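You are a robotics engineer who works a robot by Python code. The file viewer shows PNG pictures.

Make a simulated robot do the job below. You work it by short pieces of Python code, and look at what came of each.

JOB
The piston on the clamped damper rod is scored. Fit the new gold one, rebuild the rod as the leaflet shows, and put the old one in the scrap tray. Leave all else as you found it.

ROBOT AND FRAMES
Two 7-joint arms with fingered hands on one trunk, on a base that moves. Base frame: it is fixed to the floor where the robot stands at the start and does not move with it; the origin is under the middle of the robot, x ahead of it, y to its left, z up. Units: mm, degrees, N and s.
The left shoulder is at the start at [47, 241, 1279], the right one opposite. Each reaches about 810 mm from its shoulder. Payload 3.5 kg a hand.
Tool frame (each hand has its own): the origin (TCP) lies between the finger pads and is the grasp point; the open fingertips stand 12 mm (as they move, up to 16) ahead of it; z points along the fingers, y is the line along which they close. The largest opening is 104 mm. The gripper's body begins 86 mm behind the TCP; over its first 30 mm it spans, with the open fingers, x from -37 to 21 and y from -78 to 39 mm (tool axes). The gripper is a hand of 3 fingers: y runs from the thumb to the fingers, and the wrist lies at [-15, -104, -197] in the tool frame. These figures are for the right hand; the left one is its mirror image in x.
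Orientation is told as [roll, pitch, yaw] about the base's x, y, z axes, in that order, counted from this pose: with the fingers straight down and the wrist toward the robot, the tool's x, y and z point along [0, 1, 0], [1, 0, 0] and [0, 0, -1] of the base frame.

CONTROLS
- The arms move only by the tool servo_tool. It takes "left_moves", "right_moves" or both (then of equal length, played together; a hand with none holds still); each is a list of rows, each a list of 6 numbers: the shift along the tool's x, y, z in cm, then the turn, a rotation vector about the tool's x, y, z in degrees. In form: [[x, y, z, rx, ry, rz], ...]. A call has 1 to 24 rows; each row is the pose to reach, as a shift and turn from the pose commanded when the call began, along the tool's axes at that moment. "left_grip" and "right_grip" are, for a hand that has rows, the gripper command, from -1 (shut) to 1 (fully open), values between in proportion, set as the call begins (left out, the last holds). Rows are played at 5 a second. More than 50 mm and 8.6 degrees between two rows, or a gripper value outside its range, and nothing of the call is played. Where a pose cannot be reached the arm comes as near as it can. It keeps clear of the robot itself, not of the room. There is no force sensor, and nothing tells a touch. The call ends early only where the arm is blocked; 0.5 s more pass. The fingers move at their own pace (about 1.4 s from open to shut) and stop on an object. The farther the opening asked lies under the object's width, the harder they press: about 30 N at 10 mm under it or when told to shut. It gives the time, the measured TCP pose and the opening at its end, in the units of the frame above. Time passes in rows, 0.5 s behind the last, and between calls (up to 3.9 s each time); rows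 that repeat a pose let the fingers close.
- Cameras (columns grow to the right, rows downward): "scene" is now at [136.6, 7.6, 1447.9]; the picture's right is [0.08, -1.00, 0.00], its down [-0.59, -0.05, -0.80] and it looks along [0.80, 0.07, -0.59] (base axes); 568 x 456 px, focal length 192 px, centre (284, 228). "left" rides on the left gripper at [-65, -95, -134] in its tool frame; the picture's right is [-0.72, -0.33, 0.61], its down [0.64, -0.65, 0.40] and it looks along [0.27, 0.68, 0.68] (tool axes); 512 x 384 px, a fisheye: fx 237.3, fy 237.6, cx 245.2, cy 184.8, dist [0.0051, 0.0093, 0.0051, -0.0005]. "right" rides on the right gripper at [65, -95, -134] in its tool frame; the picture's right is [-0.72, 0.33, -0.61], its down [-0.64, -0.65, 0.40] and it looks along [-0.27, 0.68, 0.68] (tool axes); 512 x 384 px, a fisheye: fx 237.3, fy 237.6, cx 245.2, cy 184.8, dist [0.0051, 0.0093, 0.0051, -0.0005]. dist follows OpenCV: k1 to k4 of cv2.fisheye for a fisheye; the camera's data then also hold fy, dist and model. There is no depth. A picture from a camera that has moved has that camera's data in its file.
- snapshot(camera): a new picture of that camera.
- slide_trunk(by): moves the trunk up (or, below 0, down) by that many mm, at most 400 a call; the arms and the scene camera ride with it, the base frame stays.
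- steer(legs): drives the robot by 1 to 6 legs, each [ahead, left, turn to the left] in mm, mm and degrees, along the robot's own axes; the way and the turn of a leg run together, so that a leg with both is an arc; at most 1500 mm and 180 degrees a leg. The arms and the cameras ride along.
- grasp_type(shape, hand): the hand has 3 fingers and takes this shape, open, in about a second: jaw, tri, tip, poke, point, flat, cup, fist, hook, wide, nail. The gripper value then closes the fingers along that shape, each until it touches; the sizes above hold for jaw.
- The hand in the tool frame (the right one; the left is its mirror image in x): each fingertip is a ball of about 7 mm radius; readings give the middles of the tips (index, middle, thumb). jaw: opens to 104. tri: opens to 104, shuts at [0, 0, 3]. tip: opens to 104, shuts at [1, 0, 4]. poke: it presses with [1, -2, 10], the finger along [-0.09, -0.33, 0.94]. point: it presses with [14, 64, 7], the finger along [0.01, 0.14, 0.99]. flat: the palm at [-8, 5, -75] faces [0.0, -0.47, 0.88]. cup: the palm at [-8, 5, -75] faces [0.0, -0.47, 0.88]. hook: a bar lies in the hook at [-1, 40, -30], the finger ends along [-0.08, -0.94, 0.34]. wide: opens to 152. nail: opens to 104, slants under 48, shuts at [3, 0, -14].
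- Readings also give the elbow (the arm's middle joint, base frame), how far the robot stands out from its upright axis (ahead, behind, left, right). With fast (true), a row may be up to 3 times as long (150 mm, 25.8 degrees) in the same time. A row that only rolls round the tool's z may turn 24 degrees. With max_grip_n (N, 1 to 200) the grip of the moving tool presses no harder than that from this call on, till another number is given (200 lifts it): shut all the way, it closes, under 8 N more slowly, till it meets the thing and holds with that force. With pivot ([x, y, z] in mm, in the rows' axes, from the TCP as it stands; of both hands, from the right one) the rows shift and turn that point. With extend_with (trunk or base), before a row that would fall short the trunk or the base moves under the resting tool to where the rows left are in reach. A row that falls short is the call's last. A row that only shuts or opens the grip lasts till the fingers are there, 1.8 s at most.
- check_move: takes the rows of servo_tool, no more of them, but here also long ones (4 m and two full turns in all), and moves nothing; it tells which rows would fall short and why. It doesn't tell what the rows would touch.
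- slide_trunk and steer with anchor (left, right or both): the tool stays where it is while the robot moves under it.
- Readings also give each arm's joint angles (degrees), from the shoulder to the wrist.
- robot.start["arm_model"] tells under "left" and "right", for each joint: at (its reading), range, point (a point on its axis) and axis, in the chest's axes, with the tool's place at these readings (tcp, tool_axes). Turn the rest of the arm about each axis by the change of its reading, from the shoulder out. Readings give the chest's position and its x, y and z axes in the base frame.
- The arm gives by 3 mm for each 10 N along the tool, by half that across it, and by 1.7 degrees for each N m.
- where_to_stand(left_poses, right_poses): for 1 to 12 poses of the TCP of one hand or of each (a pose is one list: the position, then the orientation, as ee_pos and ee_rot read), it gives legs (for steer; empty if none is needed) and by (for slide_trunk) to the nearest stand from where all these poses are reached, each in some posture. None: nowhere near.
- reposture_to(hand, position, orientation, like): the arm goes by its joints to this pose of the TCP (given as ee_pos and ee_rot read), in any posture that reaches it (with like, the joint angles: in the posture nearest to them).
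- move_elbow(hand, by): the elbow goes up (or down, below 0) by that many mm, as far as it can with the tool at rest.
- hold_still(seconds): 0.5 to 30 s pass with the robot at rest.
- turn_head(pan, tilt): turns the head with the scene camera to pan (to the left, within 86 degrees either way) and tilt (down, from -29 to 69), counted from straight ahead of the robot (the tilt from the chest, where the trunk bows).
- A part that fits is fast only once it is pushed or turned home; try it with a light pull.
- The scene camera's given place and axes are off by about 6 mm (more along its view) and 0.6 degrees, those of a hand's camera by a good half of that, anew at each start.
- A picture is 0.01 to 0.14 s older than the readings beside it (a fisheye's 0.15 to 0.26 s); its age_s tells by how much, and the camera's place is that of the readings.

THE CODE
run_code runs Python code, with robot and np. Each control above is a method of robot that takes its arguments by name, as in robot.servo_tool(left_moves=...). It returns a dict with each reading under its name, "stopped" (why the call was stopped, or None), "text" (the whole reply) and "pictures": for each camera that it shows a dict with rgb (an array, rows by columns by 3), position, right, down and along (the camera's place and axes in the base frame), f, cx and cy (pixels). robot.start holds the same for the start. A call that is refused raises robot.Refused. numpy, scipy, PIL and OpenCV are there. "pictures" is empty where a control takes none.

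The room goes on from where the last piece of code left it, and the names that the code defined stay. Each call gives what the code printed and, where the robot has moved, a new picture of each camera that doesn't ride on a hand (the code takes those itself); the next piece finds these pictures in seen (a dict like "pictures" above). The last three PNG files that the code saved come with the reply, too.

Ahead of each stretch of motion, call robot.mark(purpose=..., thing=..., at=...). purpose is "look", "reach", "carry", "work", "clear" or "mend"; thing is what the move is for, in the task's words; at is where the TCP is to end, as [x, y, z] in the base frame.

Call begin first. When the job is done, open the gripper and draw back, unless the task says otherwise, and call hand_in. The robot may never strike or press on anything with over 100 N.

Request:
begin()

```text
The code runs in /workdir/runs/start0.
clock: 0.0
left_ee_pos: [505.5, 259.1, 1144.2]
left_ee_rot: [0.0, 0.0, 0.1]
left_gripper_width: 103.7
left_shape: jaw
left_fingertips: [[-5.9, 57.2, 2.8], [11.3, 59.2, 4.2], [-0.2, -59.7, 2.4]]
left_joint angles: [52.1, 28.6, -14.9, 115.1, 33.6, -114.9, 26.7]
left_elbow: [265.3, 375.0, 1119.7]
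right_ee_pos: [521.3, -233.5, 1154.6]
right_ee_rot: [0.0, 0.0, 0.1]
right_gripper_width: 103.8
right_shape: jaw
right_fingertips: [[6.1, 57.8, 3.0], [-10.4, 58.9, 4.0], [-0.3, -60.0, 2.6]]
right_joint angles: [60.0, 31.7, -26.2, 111.1, 38.9, -110.6, 35.2]
right_elbow: [276.4, -387.6, 1151.4]
trunk travel left (down, up): [-375.0, 379.0]
robot x, y, heading: [3.3, 3.5, 0.1]
stands out: [597.0, 240.0, 449.0, 462.0]
chest position: [27.3, 0.2, 1280.5]
chest axes: [[0.9972, 0.0, -0.0753], [0.0, 1.0, 0.0], [0.0753, 0.0, 0.9972]]
head pan, tilt: [4.8, 36.5]
at 0 s; pictures: scene
```

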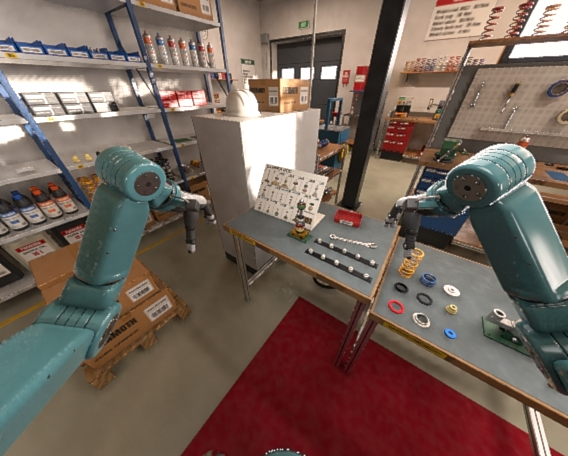

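```python
from PIL import Image
import cv2, json
print(robot.start.keys())
print({k:v for k,v in robot.start.items() if k not in('pictures','text')})
def save(p,name,scale=2,crop=None):
    im=p['rgb'] if isinstance(p,dict) else p
    if crop: im=im[crop[1]:crop[3],crop[0]:crop[2]]
    im=cv2.resize(np.ascontiguousarray(im),None,fx=scale,fy=scale,interpolation=cv2.INTER_CUBIC)
    Image.fromarray(im).save(name)
s=robot.snapshot(camera='scene'); print(s.keys()); 
ps=s['pictures']['scene']; print({k:v for k,v in ps.items() if k!='rgb'})
save(ps,'a.png',4,(220,150,568,380))
l=robot.snapshot(camera='left')['pictures']['left']; r=robot.snapshot(camera='right')['pictures']['right']
save(l,'l.png');save(r,'r.png')
print({k:v for k,v in r.items() if k!='rgb'})
```

```text
dict_keys(['stopped', 'text', 'clock', 'left_ee_pos', 'left_ee_rot', 'left_gripper_width', 'left_shape', 'left_fingertips', 'left_joint angles', 'left_elbow', 'right_ee_pos', 'right_ee_rot', 'right_gripper_width', 'right_shape', 'right_fingertips', 'right_joint angles', 'right_elbow', 'trunk travel left (down, up)', 'robot x, y, heading', 'stands out', 'chest position', 'chest axes', 'head pan, tilt', 'pictures', 'arm_model'])
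{'stopped': None, 'clock': 0.0, 'left_ee_pos': [505.5, 259.1, 1144.2], 'left_ee_rot': [0.0, 0.0, 0.1], 'left_gripper_width': 103.7, 'left_shape': 'jaw', 'left_fingertips': [[-5.9, 57.2, 2.8], [11.3, 59.2, 4.2], [-0.2, -59.7, 2.4]], 'left_joint angles': [52.1, 28.6, -14.9, 115.1, 33.6, -114.9, 26.7], 'left_elbow': [265.3, 375.0, 1119.7], 'right_ee_pos': [521.3, -233.5, 1154.6], 'right_ee_rot': [0.0, 0.0, 0.1], 'right_gripper_width': 103.8, 'right_shape': 'jaw', 'right_fingertips': [[6.1, 57.8, 3.0], [-10.4, 58.9, 4.0], [-0.3, -60.0, 2.6]], 'right_joint angles': [60.0, 31.7, -26.2, 111.1, 38.9, -110.6, 35.2], 'right_elbow': [276.4, -387.6, 1151.4], 'trunk travel left (down, up)': [-375.0, 379.0], 'robot x, y, heading': [3.3, 3.5, 0.1], 'stands out': [597.0, 240.0, 449.0, 462.0], 'chest position': [27.3, 0.2, 1280.5], 'chest axes': [[0.9972, 0.0, -0.0753], [0.0, 1.0, 0.0], [0.0753, 0.0, 0.9972]], 'head pan, tilt': [4.8, 36.5], 'arm_model': {'left': {'at': [52.12, 28.58, -14.93, 115.13, 33.62, -114.91, 26.74], 'range': [[-66.0, 170.0], [-23.0, 147.0], [-147.0, 147.0], [2.0, 144.0], [-164.0, 164.0], [-115.0, 115.0], [-172.0, 172.0]], 'point': [[20.0, 173.5, 0.0], [20.0, 240.5, 0.0], [82.7, 283.8, -48.8], [248.9, 378.3, -142.9], [304.8, 351.6, -72.7], [367.4, 274.4, 88.4], [403.7, 274.4, 47.0]], 'axis': [[0.0, -1.0, 0.0], [0.614, 0.0, 0.7893], [-0.6931, -0.4784, 0.5392], [0.2066, -0.8485, -0.4872], [-0.3308, 0.4081, -0.8509], [-0.3379, -0.8931, -0.2969], [-0.6598, -0.0002, 0.7515]], 'slides': [False, False, False, False, False, False, False], 'tcp': [486.3, 259.3, -100.5], 'tool_axes': [[-0.0003, 1.0, 0.0001], [0.9972, 0.0002, 0.0747], [0.0747, 0.0001, -0.9972]]}, 'right': {'at': [59.96, 31.74, -26.23, 111.05, 38.95, -110.57, 35.16], 'range': [[-66.0, 170.0], [-23.0, 147.0], [-147.0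, 147.0], [2.0, 144.0], [-164.0, 164.0], [-115.0, 115.0], [-172.0, 172.0]], 'point': [[20.0, -173.5, 0.0], [20.0, -240.5, 0.0], [86.6, -288.1, -38.5], [260.7, -388.4, -109.4], [317.7, -350.5, -45.5], [382.5, -248.4, 100.0], [418.8, -248.4, 58.7]], 'axis': [[0.0, -1.0, 0.0], [-0.5006, 0.0, -0.8657], [0.7362, -0.5261, -0.4257], [-0.1873, -0.7628, 0.6189], [0.3425, 0.5398, 0.769], [0.4331, -0.8171, 0.3806], [0.6602, 0.0001, -0.7511]], 'slides': [False, False, False, False, False, False, False], 'tcp': [501.5, -233.3, -88.8], 'tool_axes': [[-0.0007, 1.0, -0.0005], [0.9972, 0.0008, 0.0752], [0.0752, -0.0005, -0.9972]]}}}
dict_keys(['stopped', 'text', 'taken', 'pictures'])
{'position': array([ 136.6,    7.6, 1447.9]), 'right': array([ 0.0829, -0.9966,  0.    ]), 'down': array([-0.5929, -0.0493, -0.8038]), 'along': array([ 0.801 ,  0.0666, -0.595 ]), 'f': 192.1, 'cx': 284.0, 'cy': 228.0, 'age_s': 0.043}
{'position': array([ 424.4, -168.6, 1289.1]), 'right': array([ 0.3259, -0.7192,  0.6136]), 'down': array([-0.6541, -0.6402, -0.4029]), 'along': array([ 0.6826, -0.27  , -0.679 ]), 'f': 237.3, 'cx': 245.2, 'cy': 184.8, 'fy': 237.6, 'dist': array([ 0.0051,  0.0093,  0.0051, -0.0005]), 'model': 'fisheye', 'age_s': 0.251}
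at 0 s; pictures: a.png, l.png, r.png
```

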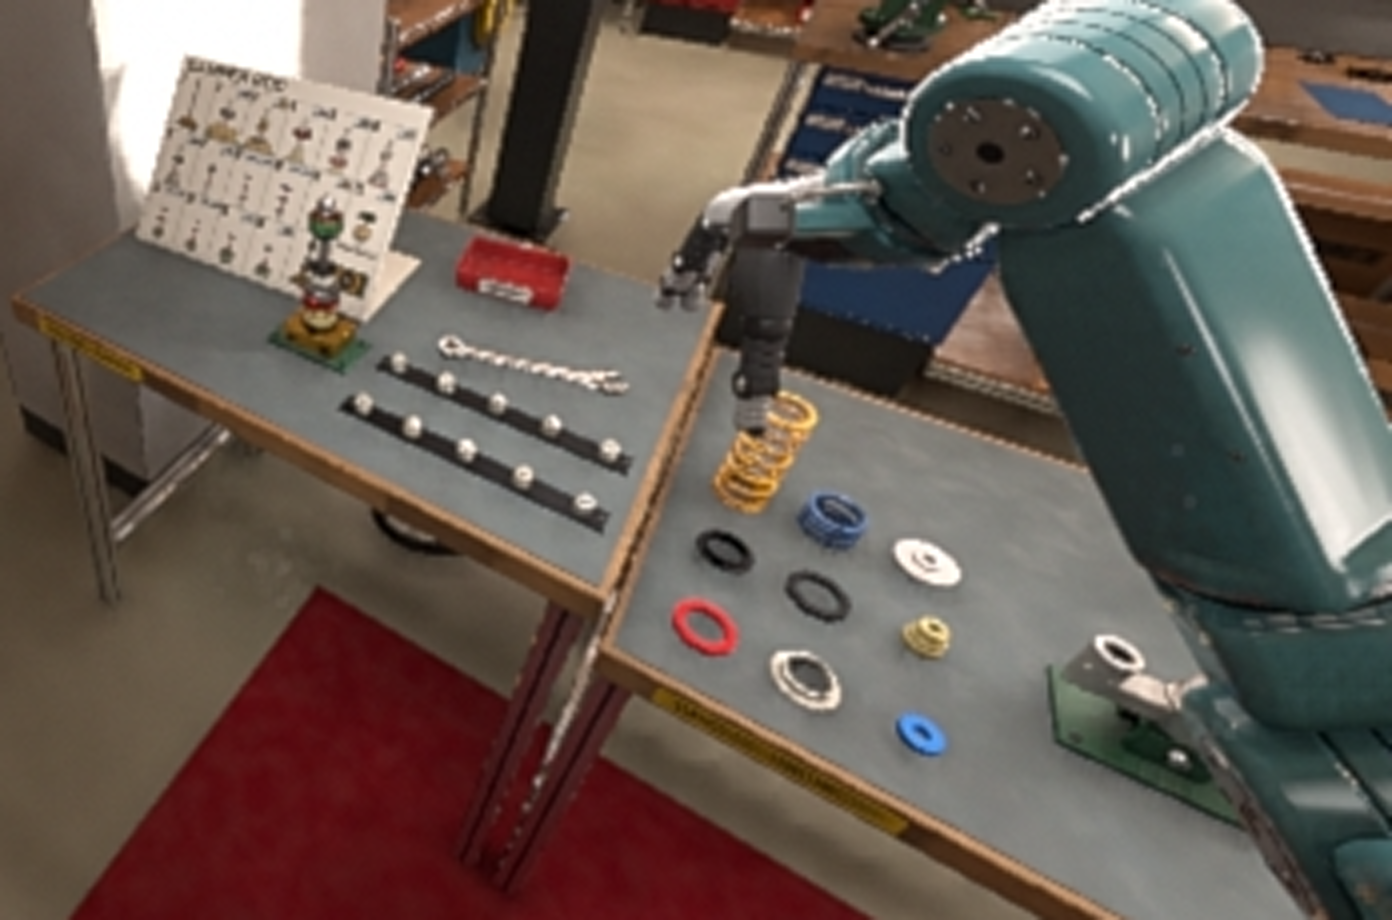

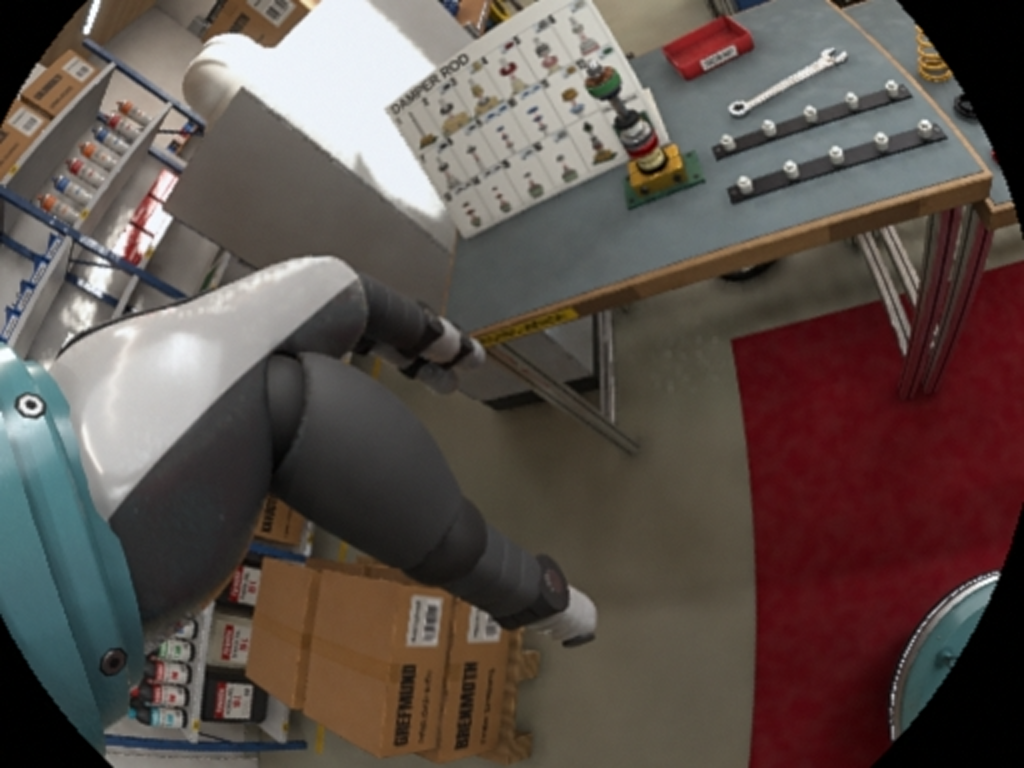

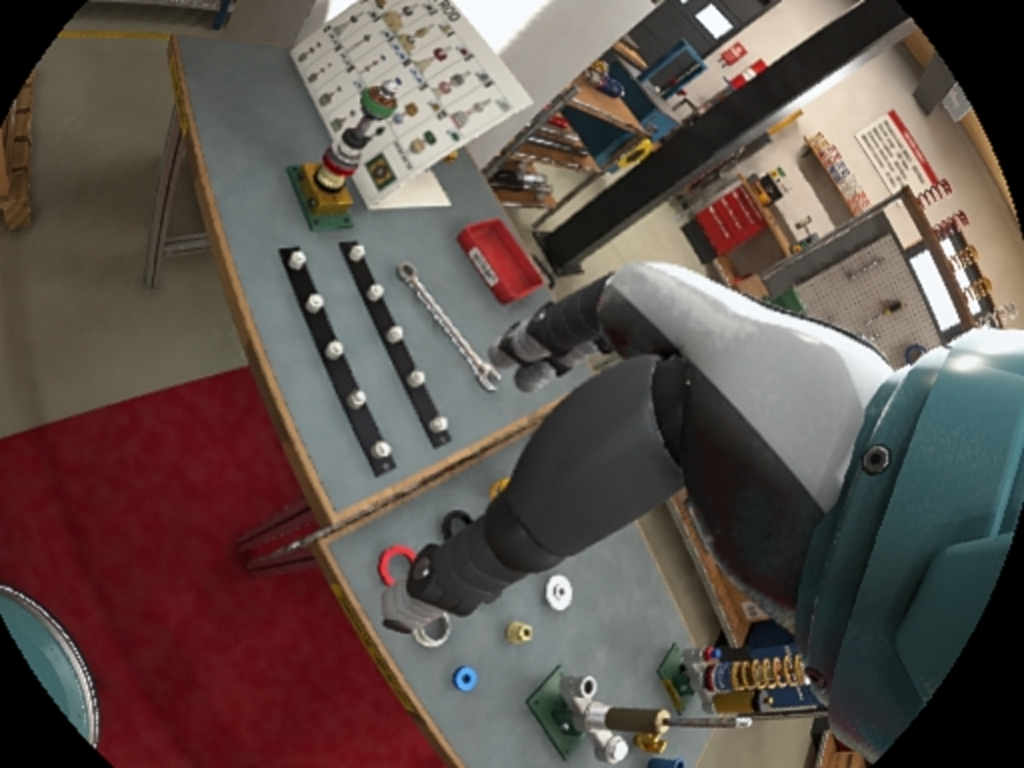

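```python
from scipy.spatial.transform import Rotation as Rot
def cam_R(p): return np.array([p['right'],p['down'],p['along']],float).T
def ray(p,u,v):
    fx=p['f']; fy=p.get('fy',fx)
    x=(u-p['cx'])/fx; y=(v-p['cy'])/fy
    if p.get('model')=='fisheye':
        td=np.hypot(x,y); k=p['dist']; t=td
        for _ in range(10):
            t2=t*t
            t=td/(1+k[0]*t2+k[1]*t2**2+k[2]*t2**3+k[3]*t2**4)
        d=np.array([x/max(td,1e-9)*np.sin(t),y/max(td,1e-9)*np.sin(t),np.cos(t)])
    else:
        d=np.array([x,y,1.]); d/=np.linalg.norm(d)
    return np.array(p['position'],float), cam_R(p)@d
def proj(p,P):
    P=np.asarray(P,float); d=(P-np.array(p['position']))@cam_R(p)
    fx=p['f']; fy=p.get('fy',fx)
    if p.get('model')=='fisheye':
        r=np.hypot(d[...,0],d[...,1]); t=np.arctan2(r,d[...,2]); k=p['dist']; t2=t*t
        td=t*(1+k[0]*t2+k[1]*t2**2+k[2]*t2**3+k[3]*t2**4); r=np.maximum(r,1e-9)
        return np.stack([p['cx']+fx*td*d[...,0]/r,p['cy']+fy*td*d[...,1]/r],-1)
    return np.stack([p['cx']+fx*d[...,0]/d[...,2],p['cy']+fy*d[...,1]/d[...,2]],-1)
def tri(obs):
    A=np.zeros((3,3));b=np.zeros(3); rs=[ray(*o) for o in obs]
    for o,d in rs:
        M=np.eye(3)-np.outer(d,d);A+=M;b+=M@o
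    X=np.linalg.solve(A,b)
    return X,[round(float(np.linalg.norm(np.cross(X-o,d))),1) for o,d in rs]
def onz(p,u,v,z):
    o,d=ray(p,u,v); return o+d*(z-o[2])/d[2]
def virt(p,target,fov=30,size=(900,900),up=(0,0,1)):
    # virtual pinhole view toward target
    o=np.array(p['position'],float); a=np.asarray(target,float)-o; a/=np.linalg.norm(a)
    r=np.cross(a,up); r/=np.linalg.norm(r); d=np.cross(a,r)
    f=size[0]/2/np.tan(np.radians(fov/2))
    U,V=np.meshgrid(np.arange(size[0]),np.arange(size[1]))
    D=a+((U-size[0]/2)/f)[...,None]*r+((V-size[1]/2)/f)[...,None]*d
    uv=proj(p,o+D*100).astype(np.float32)
    im=cv2.remap(np.ascontiguousarray(p['rgb']),uv[...,0],uv[...,1],cv2.INTER_CUBIC)
    return dict(rgb=im,position=o,right=r,down=d,along=a,f=f,cx=size[0]/2,cy=size[1]/2)
np.set_printoptions(precision=1,suppress=True)
def S(x,y): return (ps,220+(x+.5)/4-.5,150+(y+.5)/4-.5)
def H(p,x,y): return (p,(x+.5)/2-.5,(y+.5)/2-.5)
pts={'peg_n1':[S(363,403),H(l,743,185),H(r,297,259)],'peg_n5':[S(586,501),H(l,926,127),H(r,381,450)],
'peg_f1':[S(398,361),H(l,726,141),H(r,357,251)],'peg_f5':[S(611,449),H(l,893,88),H(r,439,424)],
'ring':[S(451,346),H(l,738,107),H(r,407,271)],'top':[S(326,203),H(l,592,64),H(r,391,85)],
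'cornerFR':[S(603,590),H(l,990,172),H(r,327,525)],'cornerFL':[S(14,297),H(r,172,36)],
'leafTL':[S(186,56),H(l,385,107)],'leafBL':[S(136,236),H(l,465,238),H(r,290,50)],'leafBR':[S(363,319),H(r,368,207)],'leafTR':[S(432,108),H(r,533,103)],
'tray':[S(505,290),H(l,718,58),H(r,483,266)]}
for k,v in pts.items(): print(k,*tri(v))
save(virt(r,[900,0,900],50),'r.png',1)
save(virt(l,[900,0,900],50),'l.png',1)
```

```text
peg_n1 [819.9 -55.6 815.1] [6.6, 3.6, 4.0]
peg_n5 [ 682.5 -281.2  822.1] [4.6, 1.6, 3.3]
peg_f1 [ 899.1 -102.6  818.6] [5.8, 3.4, 3.8]
peg_f5 [ 764.  -329.3  818.7] [4.9, 1.2, 3.9]
ring [ 942.7 -174.5  813.4] [6.4, 3.9, 4.4]
top [ 941.2   -0.8 1020.2] [6.2, 4.2, 2.6]
cornerFR [ 580.1 -273.2  814.6] [5.2, 4.6, 6.2]
cornerFL [983.3 420.4 823.6] [2.5, 2.5]
leafTL [1376.   231.7 1048.2] [8.3, 8.3]
leafBL [1183.2  299.5  815.5] [9.1, 6.2, 3.0]
leafBR [961.5 -64.1 835.6] [0.8, 0.8]
leafTR [1082.6 -133.4 1078.3] [2.1, 2.1]
tray [1074.7 -264.9  816.3] [7.6, 3.1, 5.3]
at 0 s; pictures: r.png, l.png
```

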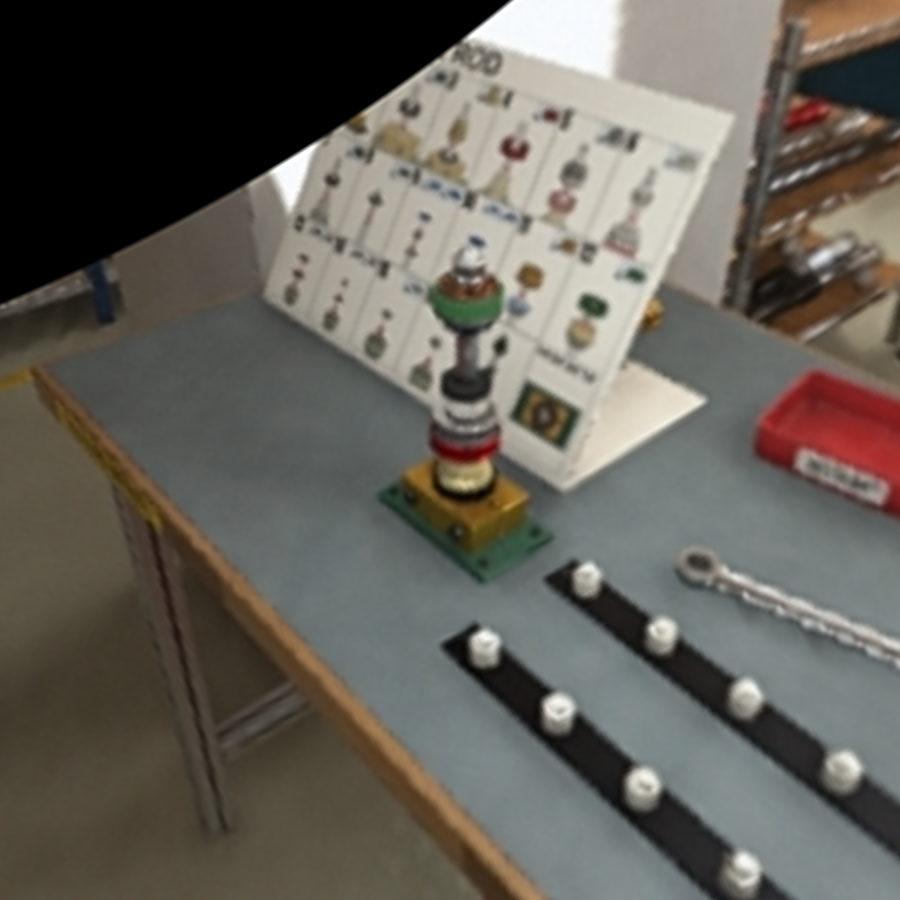

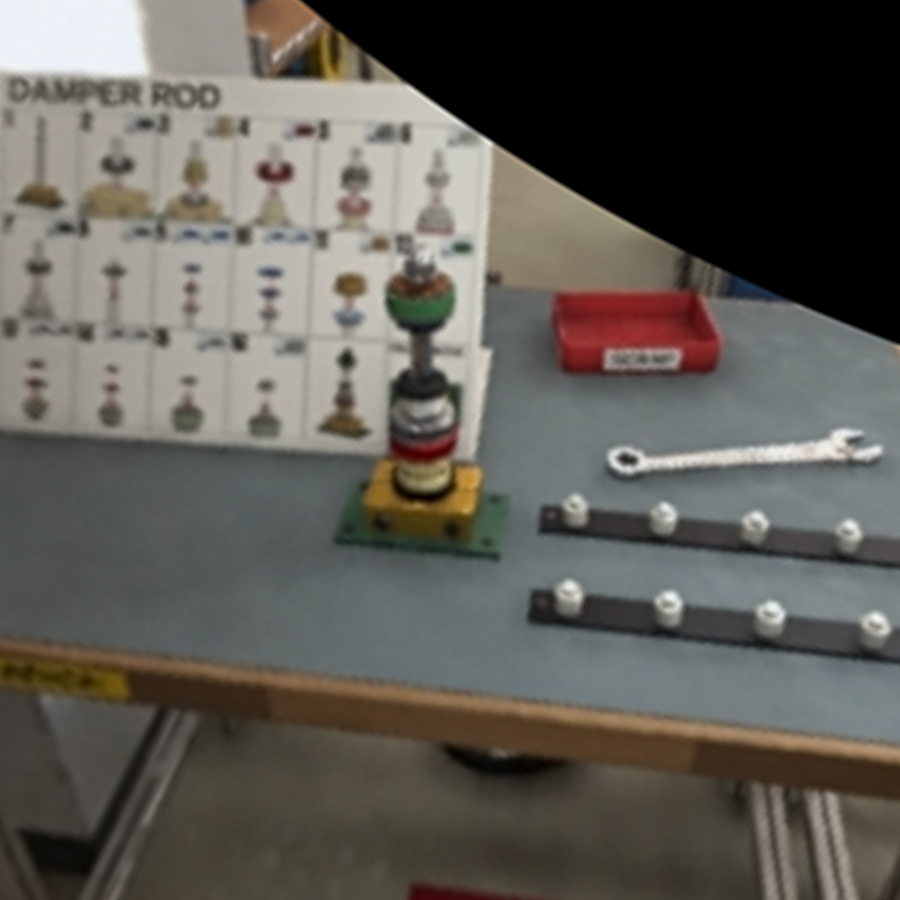

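```python
th=np.radians(-30.2); Ub=np.array([np.cos(th),np.sin(th),0]); Vb=np.array([-np.sin(th),np.cos(th),0])
def uv(P): P=np.asarray(P,float); return np.array([P@Ub,P@Vb,P[2]])
def W(u,v,z): return Ub*u+Vb*v+np.array([0,0,z])
for k,v in pts.items(): print(k,uv(tri(v)[0]))
g=onz(*H(r,451,157),810); print('gold',g,uv(g))
for nm,q in dict(footR=(452,204),footL=(368,208),bBR=(553,300),legF=(152,285)).items(): print(nm,uv(onz(*H(r,*q),800)))
save(virt(r,g,20),'r.png',1)
save(virt(r,onz(*H(r,560,640),800),60),'l.png',1)
poses=[list(W(814,473,1010))+[0,0,-30],list(W(736,100,830))+[0,0,-30],list(W(828,364,830))+[0,0,-30],list(W(1100,312,860))+[0,0,-30],list(g)+[0,0,-30]]
print(robot.where_to_stand(right_poses=poses))
print(robot.where_to_stand(right_poses=poses[:4]))
print(onz(ps,285,450,300),onz(ps,285,450,200))
print(tri([H(l,1000,574),H(r,0,587)]), tri([H(l,890,720),H(r,98,720)]))
```

```text
peg_n1 [736.6 364.4 815.1]
peg_n5 [731.3 100.3 822.1]
peg_f1 [828.6 363.6 818.6]
peg_f5 [825.9  99.7 818.7]
ring [902.5 323.4 813.4]
top [ 813.9  472.7 1020.2]
cornerFR [638.8  55.7 814.6]
cornerFL [638.3 858.  823.6]
leafTL [1072.7  892.4 1048.2]
leafBL [871.9 854.  815.5]
leafBR [863.2 428.3 835.6]
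leafTR [1002.8  429.3 1078.3]
tray [1062.1  311.6  816.3]
gold [1282.8  -77.1  810. ] [1147.4  578.6  810. ]
footR [1087.2  462.2  800. ]
footL [895.3 455.6 800. ]
bBR [1222.8  232.7  800. ]
legF [546.6 372.6 800. ]
{'stopped': None, 'text': 'legs: [[525.0, 300.0, 0.0], [0.0, 0.0, 30.0]]\nby: -300.0', 'legs': [[525.0, 300.0, 0.0], [0.0, 0.0, 30.0]], 'by': -300.0, 'pictures': {}}
{'stopped': None, 'text': 'legs: [[600.0, 0.0, 0.0]]\nby: 0.0', 'legs': [[600.0, 0.0, 0.0]], 'by': 0.0, 'pictures': {}}
[224.2  10.9 300. ] [231.8  11.2 200. ]
(array([279. ,   0.2, 602.8]), [7.4, 7.4]) (array([2365.3,   50.4, 7970.4]), [26.5, 26.5])
at 0 s; pictures: scene, r.png, l.png
```

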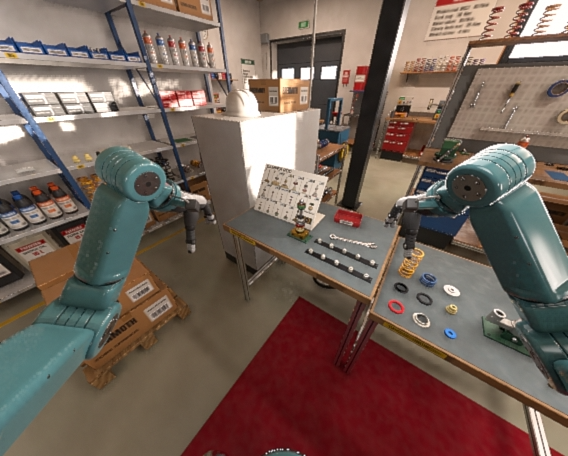

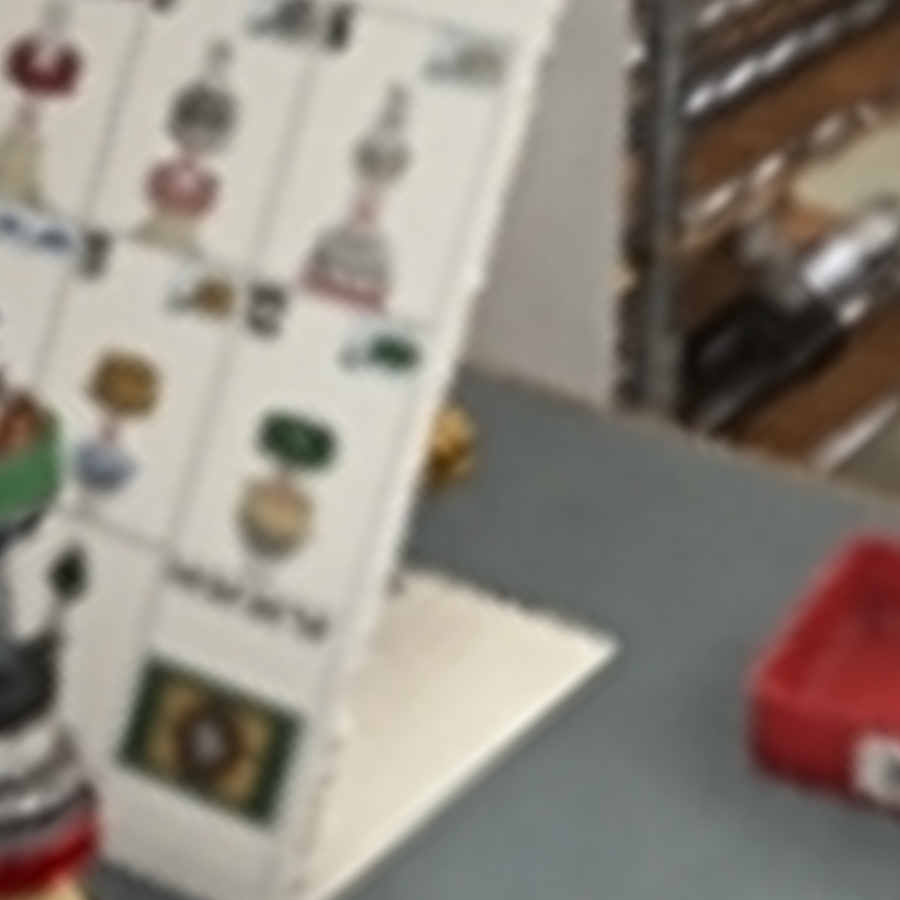

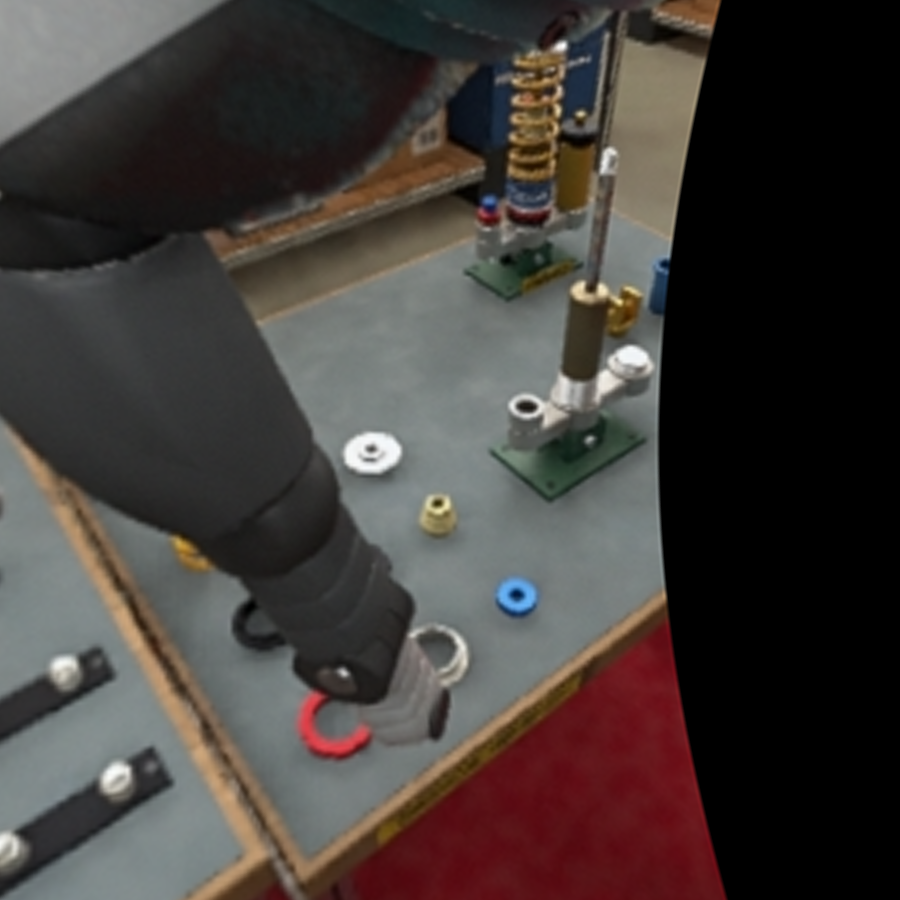

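```python
from scipy.optimize import least_squares
AM=robot.start['arm_model']
R0=np.array([[0,1,0],[1,0,0],[0,0,-1.]]).T
def rpy2R(e): return Rot.from_euler('xyz',e,degrees=True).as_matrix()@R0
def R2rpy(R): return Rot.from_matrix(R@R0.T).as_euler('xyz',degrees=True)
def rotv(a,t):
    K=np.array([[0,-a[2],a[1]],[a[2],0,-a[0]],[-a[1],a[0],0]]); return np.eye(3)+np.sin(t)*K+(1-np.cos(t))*K@K
def fk(h,q):
    m=AM[h]; R=np.eye(3); t=np.zeros(3); P=[]
    for i in range(7):
        a=np.array(m['axis'][i]); a=a/np.linalg.norm(a); p=np.array(m['point'][i]); P.append(R@p+t)
        Ri=rotv(a,np.radians(q[i]-m['at'][i])); t=t+R@(p-Ri@p); R=R@Ri
    return R@np.array(m['tcp'])+t, R@np.array(m['tool_axes']).T, np.array(P)
def ik(h,pos,R,chest,Rc,q0=None,w=0.02):
    m=AM[h]; rg=np.array(m['range']); q0=np.array(m['at'] if q0 is None else q0,float)
    p=Rc.T@(np.asarray(pos)-chest); Rt=Rc.T@R
    def f(q):
        a,b,_=fk(h,q); return np.r_[a-p,Rot.from_matrix(b@Rt.T).as_rotvec()*200,w*(q-q0)]
    s=least_squares(f,np.clip(q0,rg[:,0]+1.1,rg[:,1]-1.1),bounds=(rg[:,0]+1,rg[:,1]-1))
    e=f(s.x); return s.x,np.linalg.norm(e[:6]),(fk(h,s.x)[2]@Rc.T+chest)
def RB(yaw,pitch=0,roll=0): return rpy2R([roll,pitch,yaw-30.2])
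Rc0=np.array(robot.start['chest axes']).T
def chest_for(u,v,dz=0,yaw=0):
    Rz=Rot.from_euler('z',yaw-30.2,degrees=True).as_matrix()
    return W(u,v,0)+Rz@np.array([24,0,1280.5+dz]),Rz@Rc0
for u0,v0,dz in [(340,500,0),(340,500,100),(340,560,60),(380,520,60)]:
    c,Rc=chest_for(u0,v0,dz); print('stand',u0,v0,dz)
    for nm,P in dict(rod=(814,473,1000),rodhi=(814,473,1060),n5=(731,100,815),f1=(828,364,815),sp=(930,200,805),tray=(1090,312,860)).items():
        ok=[]
        for yaw in range(-120,181,15):
            q,e,_=ik('right',W(*P),RB(yaw),c,Rc)
            if e<1: ok.append(yaw)
        print('  ',nm,ok)
for nm,q in dict(pallet=(190,308),pal2=(100,388),cab=(232,266),legL=(247,300),legR=(345,372)).items(): print(nm,uv(onz(ps,*q,0)))
```

```text
stand 340 500 0
   rod [-120, -105, -45, -30, -15, 0, 15, 30, 45, 60, 75, 90, 105, 120, 135, 150, 165]
   rodhi [-120, -60, -45, -30, -15, 0, 15, 30, 45, 60, 75, 90, 105, 120, 135, 150, 165, 180]
   n5 [-120, -105, -90, -75, -60, -45, -30, -15, 0, 15, 30, 45, 60, 75, 90, 105, 120, 135, 150, 165, 180]
   f1 [-105, -90, -75, -60, -45, -30, -15, 0, 15, 30, 45, 60, 75, 90, 105, 120]
   sp [-75, -60, -45, -30, -15, 0, 15, 30, 45]
   tray []
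stand 340 500 100
   rod [-105, -90, -60, -45, -30, -15, 0, 15, 30, 45, 60, 75, 90, 105, 120, 135]
   rodhi [-120, -105, -45, -30, -15, 0, 15, 30, 45, 60, 75, 90, 105, 120, 135, 150]
   n5 [-120, -105, -90, -75, -60, -45, -30, -15, 0, 15, 30, 45, 60, 75, 90]
   f1 [-75, -60, -45, -30, -15, 0, 15, 30, 45, 60, 75]
   sp [-15]
   tray []
stand 340 560 60
   rod [-60, -45, -30, -15, 0, 15, 30, 45, 60, 75, 90, 105, 120, 135, 150, 165, 180]
   rodhi [-120, -45, -30, -15, 0, 15, 30, 45, 60, 75, 90, 105, 120, 135, 150, 165, 180]
   n5 [-120, -105, -90, -75, -60, -45, -30, -15, 0, 15, 30, 45, 60, 75]
   f1 [-105, -90, -75, -60, -45, -30, -15, 0, 15, 30, 45, 60, 75, 90]
   sp [-45, -30, -15, 0]
   tray []
stand 380 520 60
   rod [-45, -30, -15, 0, 15, 30, 45, 60, 75, 90, 105, 120, 135, 150, 165, 180]
   rodhi [-60, -45, -30, -15, 0, 15, 30, 45, 60, 75, 90, 105, 120, 135, 150, 165, 180]
   n5 [-120, -105, -90, -75, -60, -45, -30, -15, 0, 15, 30, 45, 60, 75, 90, 105, 120, 135, 150, 165]
   f1 [-120, -105, -90, -75, -60, -45, -30, -15, 0, 15, 30, 45, 60, 75, 90, 105, 120]
   sp [-75, -60, -45, -30, -15, 0, 15, 30, 45]
   tray []
pallet [ 387.3 1195.9    0. ]
pal2 [-224.9 1176.4   -0. ]
cab [ 896.2 1256.1    0. ]
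legL [705.  867.8   0. ]
legR [688.8   8.4   0. ]
at 0 s; pictures: none, as the robot has not moved
```

```python
def arc(frm,to):
    d=np.array(to[:2])-np.array(frm[:2]); t=np.radians(to[2]-frm[2]); a=np.radians(frm[2])+t/2
    s=np.sinc(t/2/np.pi); 
    return [float((d[0]*np.cos(a)+d[1]*np.sin(a))/s),float((-d[0]*np.sin(a)+d[1]*np.cos(a))/s),float(np.degrees(t))]
leg=arc([3.3,3.5,0.1],list(W(345,480,0)[:2])+[-30.2]); print(leg)
robot.mark(purpose='reach',thing='damper rod on the bench',at=[float(x) for x in W(863,243,1154)])
st=robot.steer(legs=[leg]); print(st['text'])
st=robot.turn_head(pan=-5,tilt=42); print(st['text'])
def snap(c): return robot.snapshot(camera=c)['pictures'][c]
ps2=snap('scene'); l2=snap('left'); r2=snap('right')
save(ps2,'a.png',4,(130,90,440,340)); save(l2,'l.png'); save(r2,'r.png')
```

```text
[461.53745616907025, 373.25025400363364, -30.299999999999997]
clock: 3.6
left_ee_pos: [1101.6, 206.0, 1144.4]
left_ee_rot: [0.0, 0.1, -30.2]
left_gripper_width: 103.7
left_shape: jaw
left_fingertips: [[-5.9, 57.2, 2.8], [11.3, 59.2, 4.2], [-0.2, -59.7, 2.4]]
left_joint angles: [52.1, 28.6, -14.9, 115.1, 33.6, -114.9, 26.7]
left_elbow: [953.2, 429.4, 1119.9]
right_ee_pos: [868.2, -227.7, 1154.0]
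right_ee_rot: [0.0, 0.0, -30.0]
right_gripper_width: 103.8
right_shape: jaw
right_fingertips: [[6.1, 57.8, 3.0], [-10.4, 58.9, 4.0], [-0.3, -60.0, 2.6]]
right_joint angles: [60.0, 31.7, -26.2, 111.1, 39.0, -110.6, 35.2]
right_elbow: [580.1, -239.8, 1152.0]
trunk travel left (down, up): [-375.0, 379.0]
robot x, y, heading: [535.1, 233.6, -30.2]
stands out: [597.0, 240.0, 449.0, 462.0]
chest position: [557.7, 222.2, 1281.3]
chest axes: [[0.8619, -0.5014, -0.0756], [0.5028, 0.8644, -0.0003], [0.0655, -0.0378, 0.9971]]
head pan, tilt: [4.8, 36.5]
clock: 4.8
left_ee_pos: [1101.5, 206.0, 1144.7]
left_ee_rot: [0.0, 0.0, -30.2]
left_gripper_width: 103.7
left_shape: jaw
left_fingertips: [[-5.9, 57.2, 2.8], [11.3, 59.2, 4.2], [-0.2, -59.7, 2.4]]
left_joint angles: [52.1, 28.6, -14.9, 115.1, 33.6, -114.9, 26.7]
left_elbow: [954.3, 430.4, 1119.7]
right_ee_pos: [868.0, -227.8, 1154.1]
right_ee_rot: [0.0, 0.0, -30.0]
right_gripper_width: 103.8
right_shape: jaw
right_fingertips: [[6.1, 57.8, 3.0], [-10.4, 58.9, 4.0], [-0.3, -60.0, 2.6]]
right_joint angles: [60.0, 31.7, -26.2, 111.1, 39.0, -110.6, 35.2]
right_elbow: [580.1, -239.8, 1152.0]
trunk travel left (down, up): [-375.0, 379.0]
robot x, y, heading: [535.4, 233.7, -30.2]
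stands out: [597.0, 240.0, 449.0, 462.0]
chest position: [557.5, 222.1, 1281.3]
chest axes: [[0.8619, -0.5015, -0.0753], [0.503, 0.8643, 0.0], [0.0651, -0.0379, 0.9972]]
head pan, tilt: [-5.1, 42.0]
at 5 s; pictures: scene, a.png, l.png, r.png
```

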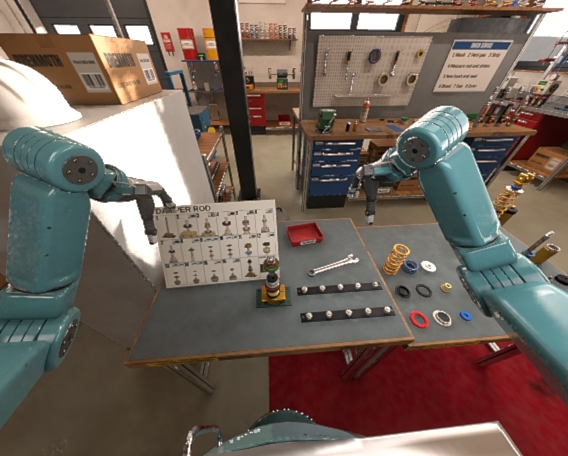

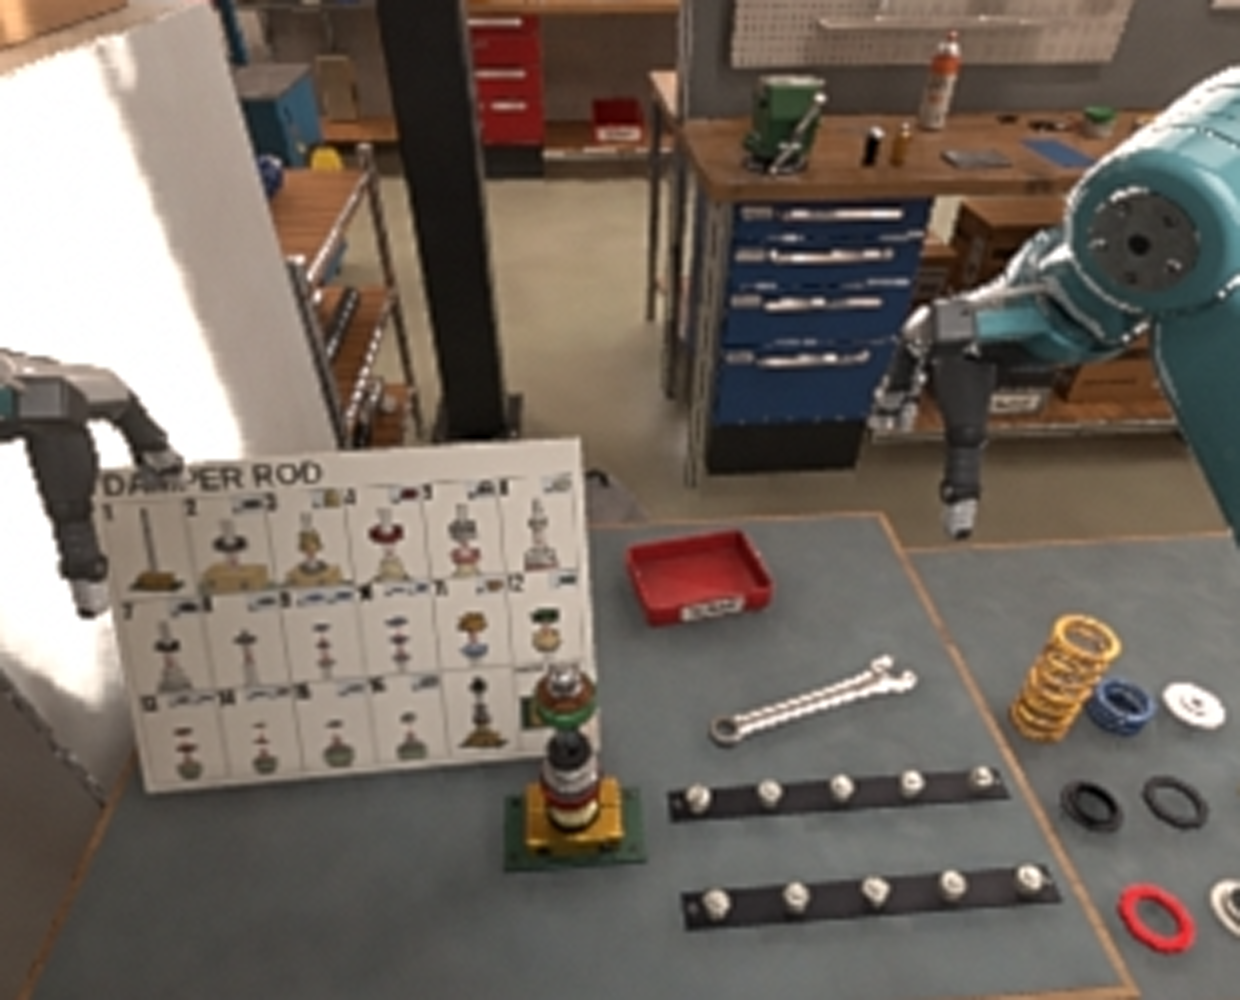

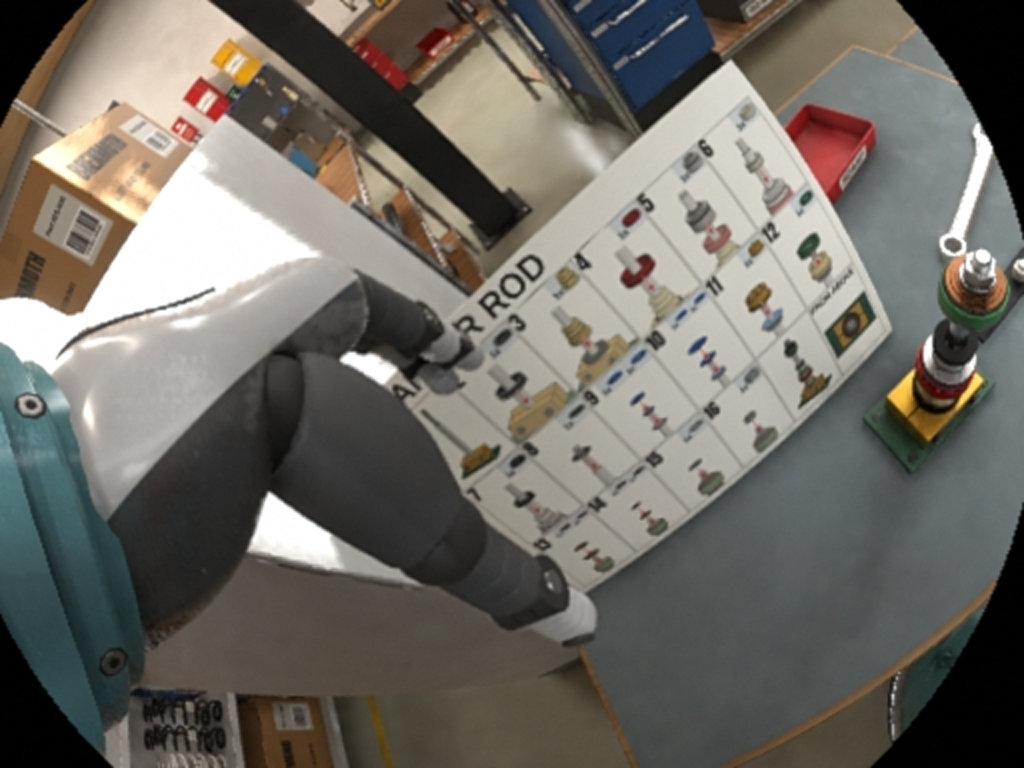

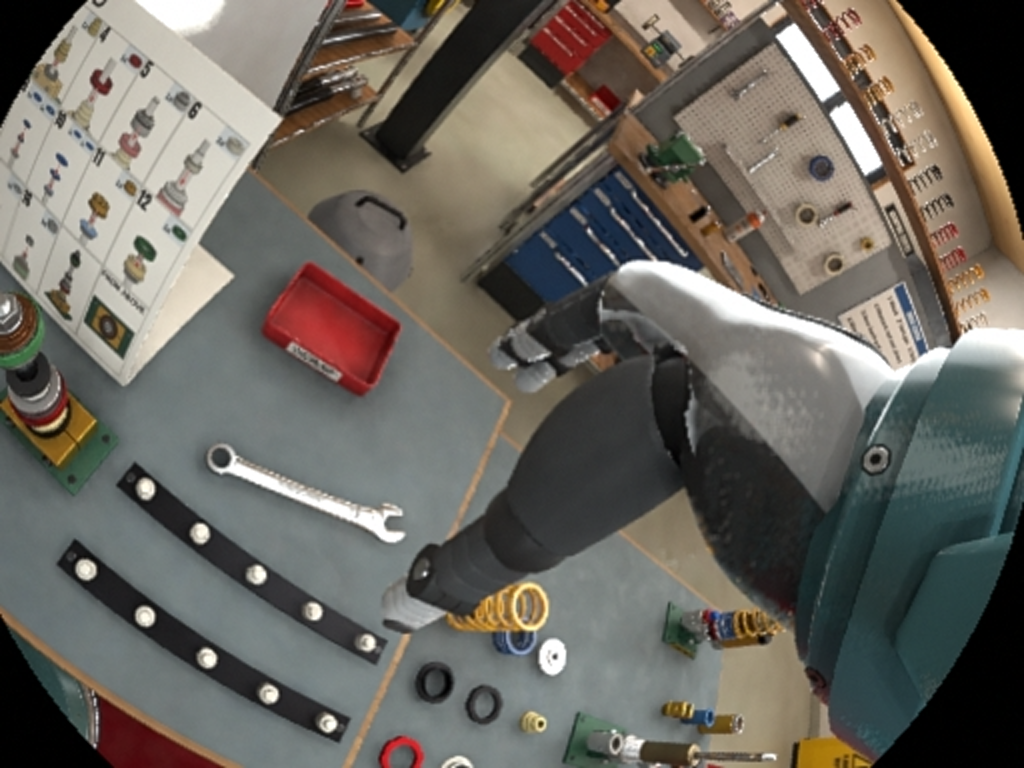

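```python
def S2(x,y): return (ps2,130+(x+.5)/4-.5,90+(y+.5)/4-.5)
pts2={'peg_n1':[S2(716,903),H(r2,85,568)],'peg_n5':[S2(1029,879),H(r2,327,722)],'peg_f1':[S2(698,797),H(r2,146,488),H(l2,1020,266)],'peg_f5':[S2(982,776),H(r2,366,643)],
'ring':[S2(727,729),H(l2,953,245),H(r2,221,459)],'top':[S2(565,677),H(l2,984,257),H(r2,7,307)],
'leafTR':[S2(580,437),H(l2,732,60),H(r2,279,119)],'leafBR':[H(l2,892,330),H(r2,124,386)],'leafBL':[S2(146,793),H(l2,590,592)],
'cornerBR':[S2(882,514),H(l2,855,46),H(r2,508,401)],'baseFL':[S2(504,868),H(l2,911,472)],'baseFR':[S2(647,860),H(r2,74,492),H(l2,997,383)]}
for k,v in pts2.items(): X,e=tri(v); print(k,uv(X),e)
def plane_view(p,o,ex,ey,w,h,s):
    U,V=np.meshgrid(np.arange(int(w*s))/s,np.arange(int(h*s))/s)
    P=np.asarray(o)+U[...,None]*ex+V[...,None]*ey
    m=proj(p,P).astype(np.float32)
    return cv2.remap(np.ascontiguousarray(p['rgb']),m[...,0],m[...,1],cv2.INTER_CUBIC)
TR=tri(pts2['leafTR'])[0]; BR=tri(pts2['leafBR'])[0]
ey=(BR-TR); Lh=np.linalg.norm(ey); ey/=Lh; print(Lh)
Image.fromarray(plane_view(l2,TR+Vb*430,-Vb,ey,440,Lh,3.2)).save('l.png')
a=virt(l2,W(814,473,990),16,(700,900))['rgb']; b=virt(r2,W(814,473,990),16,(700,900))['rgb']
Image.fromarray(np.hstack([a,b])).save('r.png')
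```

```text
peg_n1 [738.2 365.2 824. ] [2.8, 2.8]
peg_n5 [738.6 101.5 812.3] [2.5, 2.5]
peg_f1 [817.5 359.7 877.5] [18.5, 8.2, 12.9]
peg_f5 [831.  103.7 820.5] [3.5, 3.5]
ring [904.9 324.7 816.3] [4.4, 1.5, 3.1]
top [ 818.7  471.8 1021.3] [2.8, 0.7, 2.7]
leafTR [1042.5  452.8 1068. ] [5.5, 3.7, 3.5]
leafBR [895.5 452.1 809.8] [0.6, 0.6]
leafBL [879.2 857.3 819.1] [4.2, 4.2]
cornerBR [1230.6   57.8  804.3] [8.9, 2.3, 7.5]
baseFL [784.6 536.  809.2] [4.1, 4.1]
baseFR [782.2 416.  813.8] [3.5, 3.9, 2.7]
297.17269613839426
at 5 s; pictures: l.png, r.png
```

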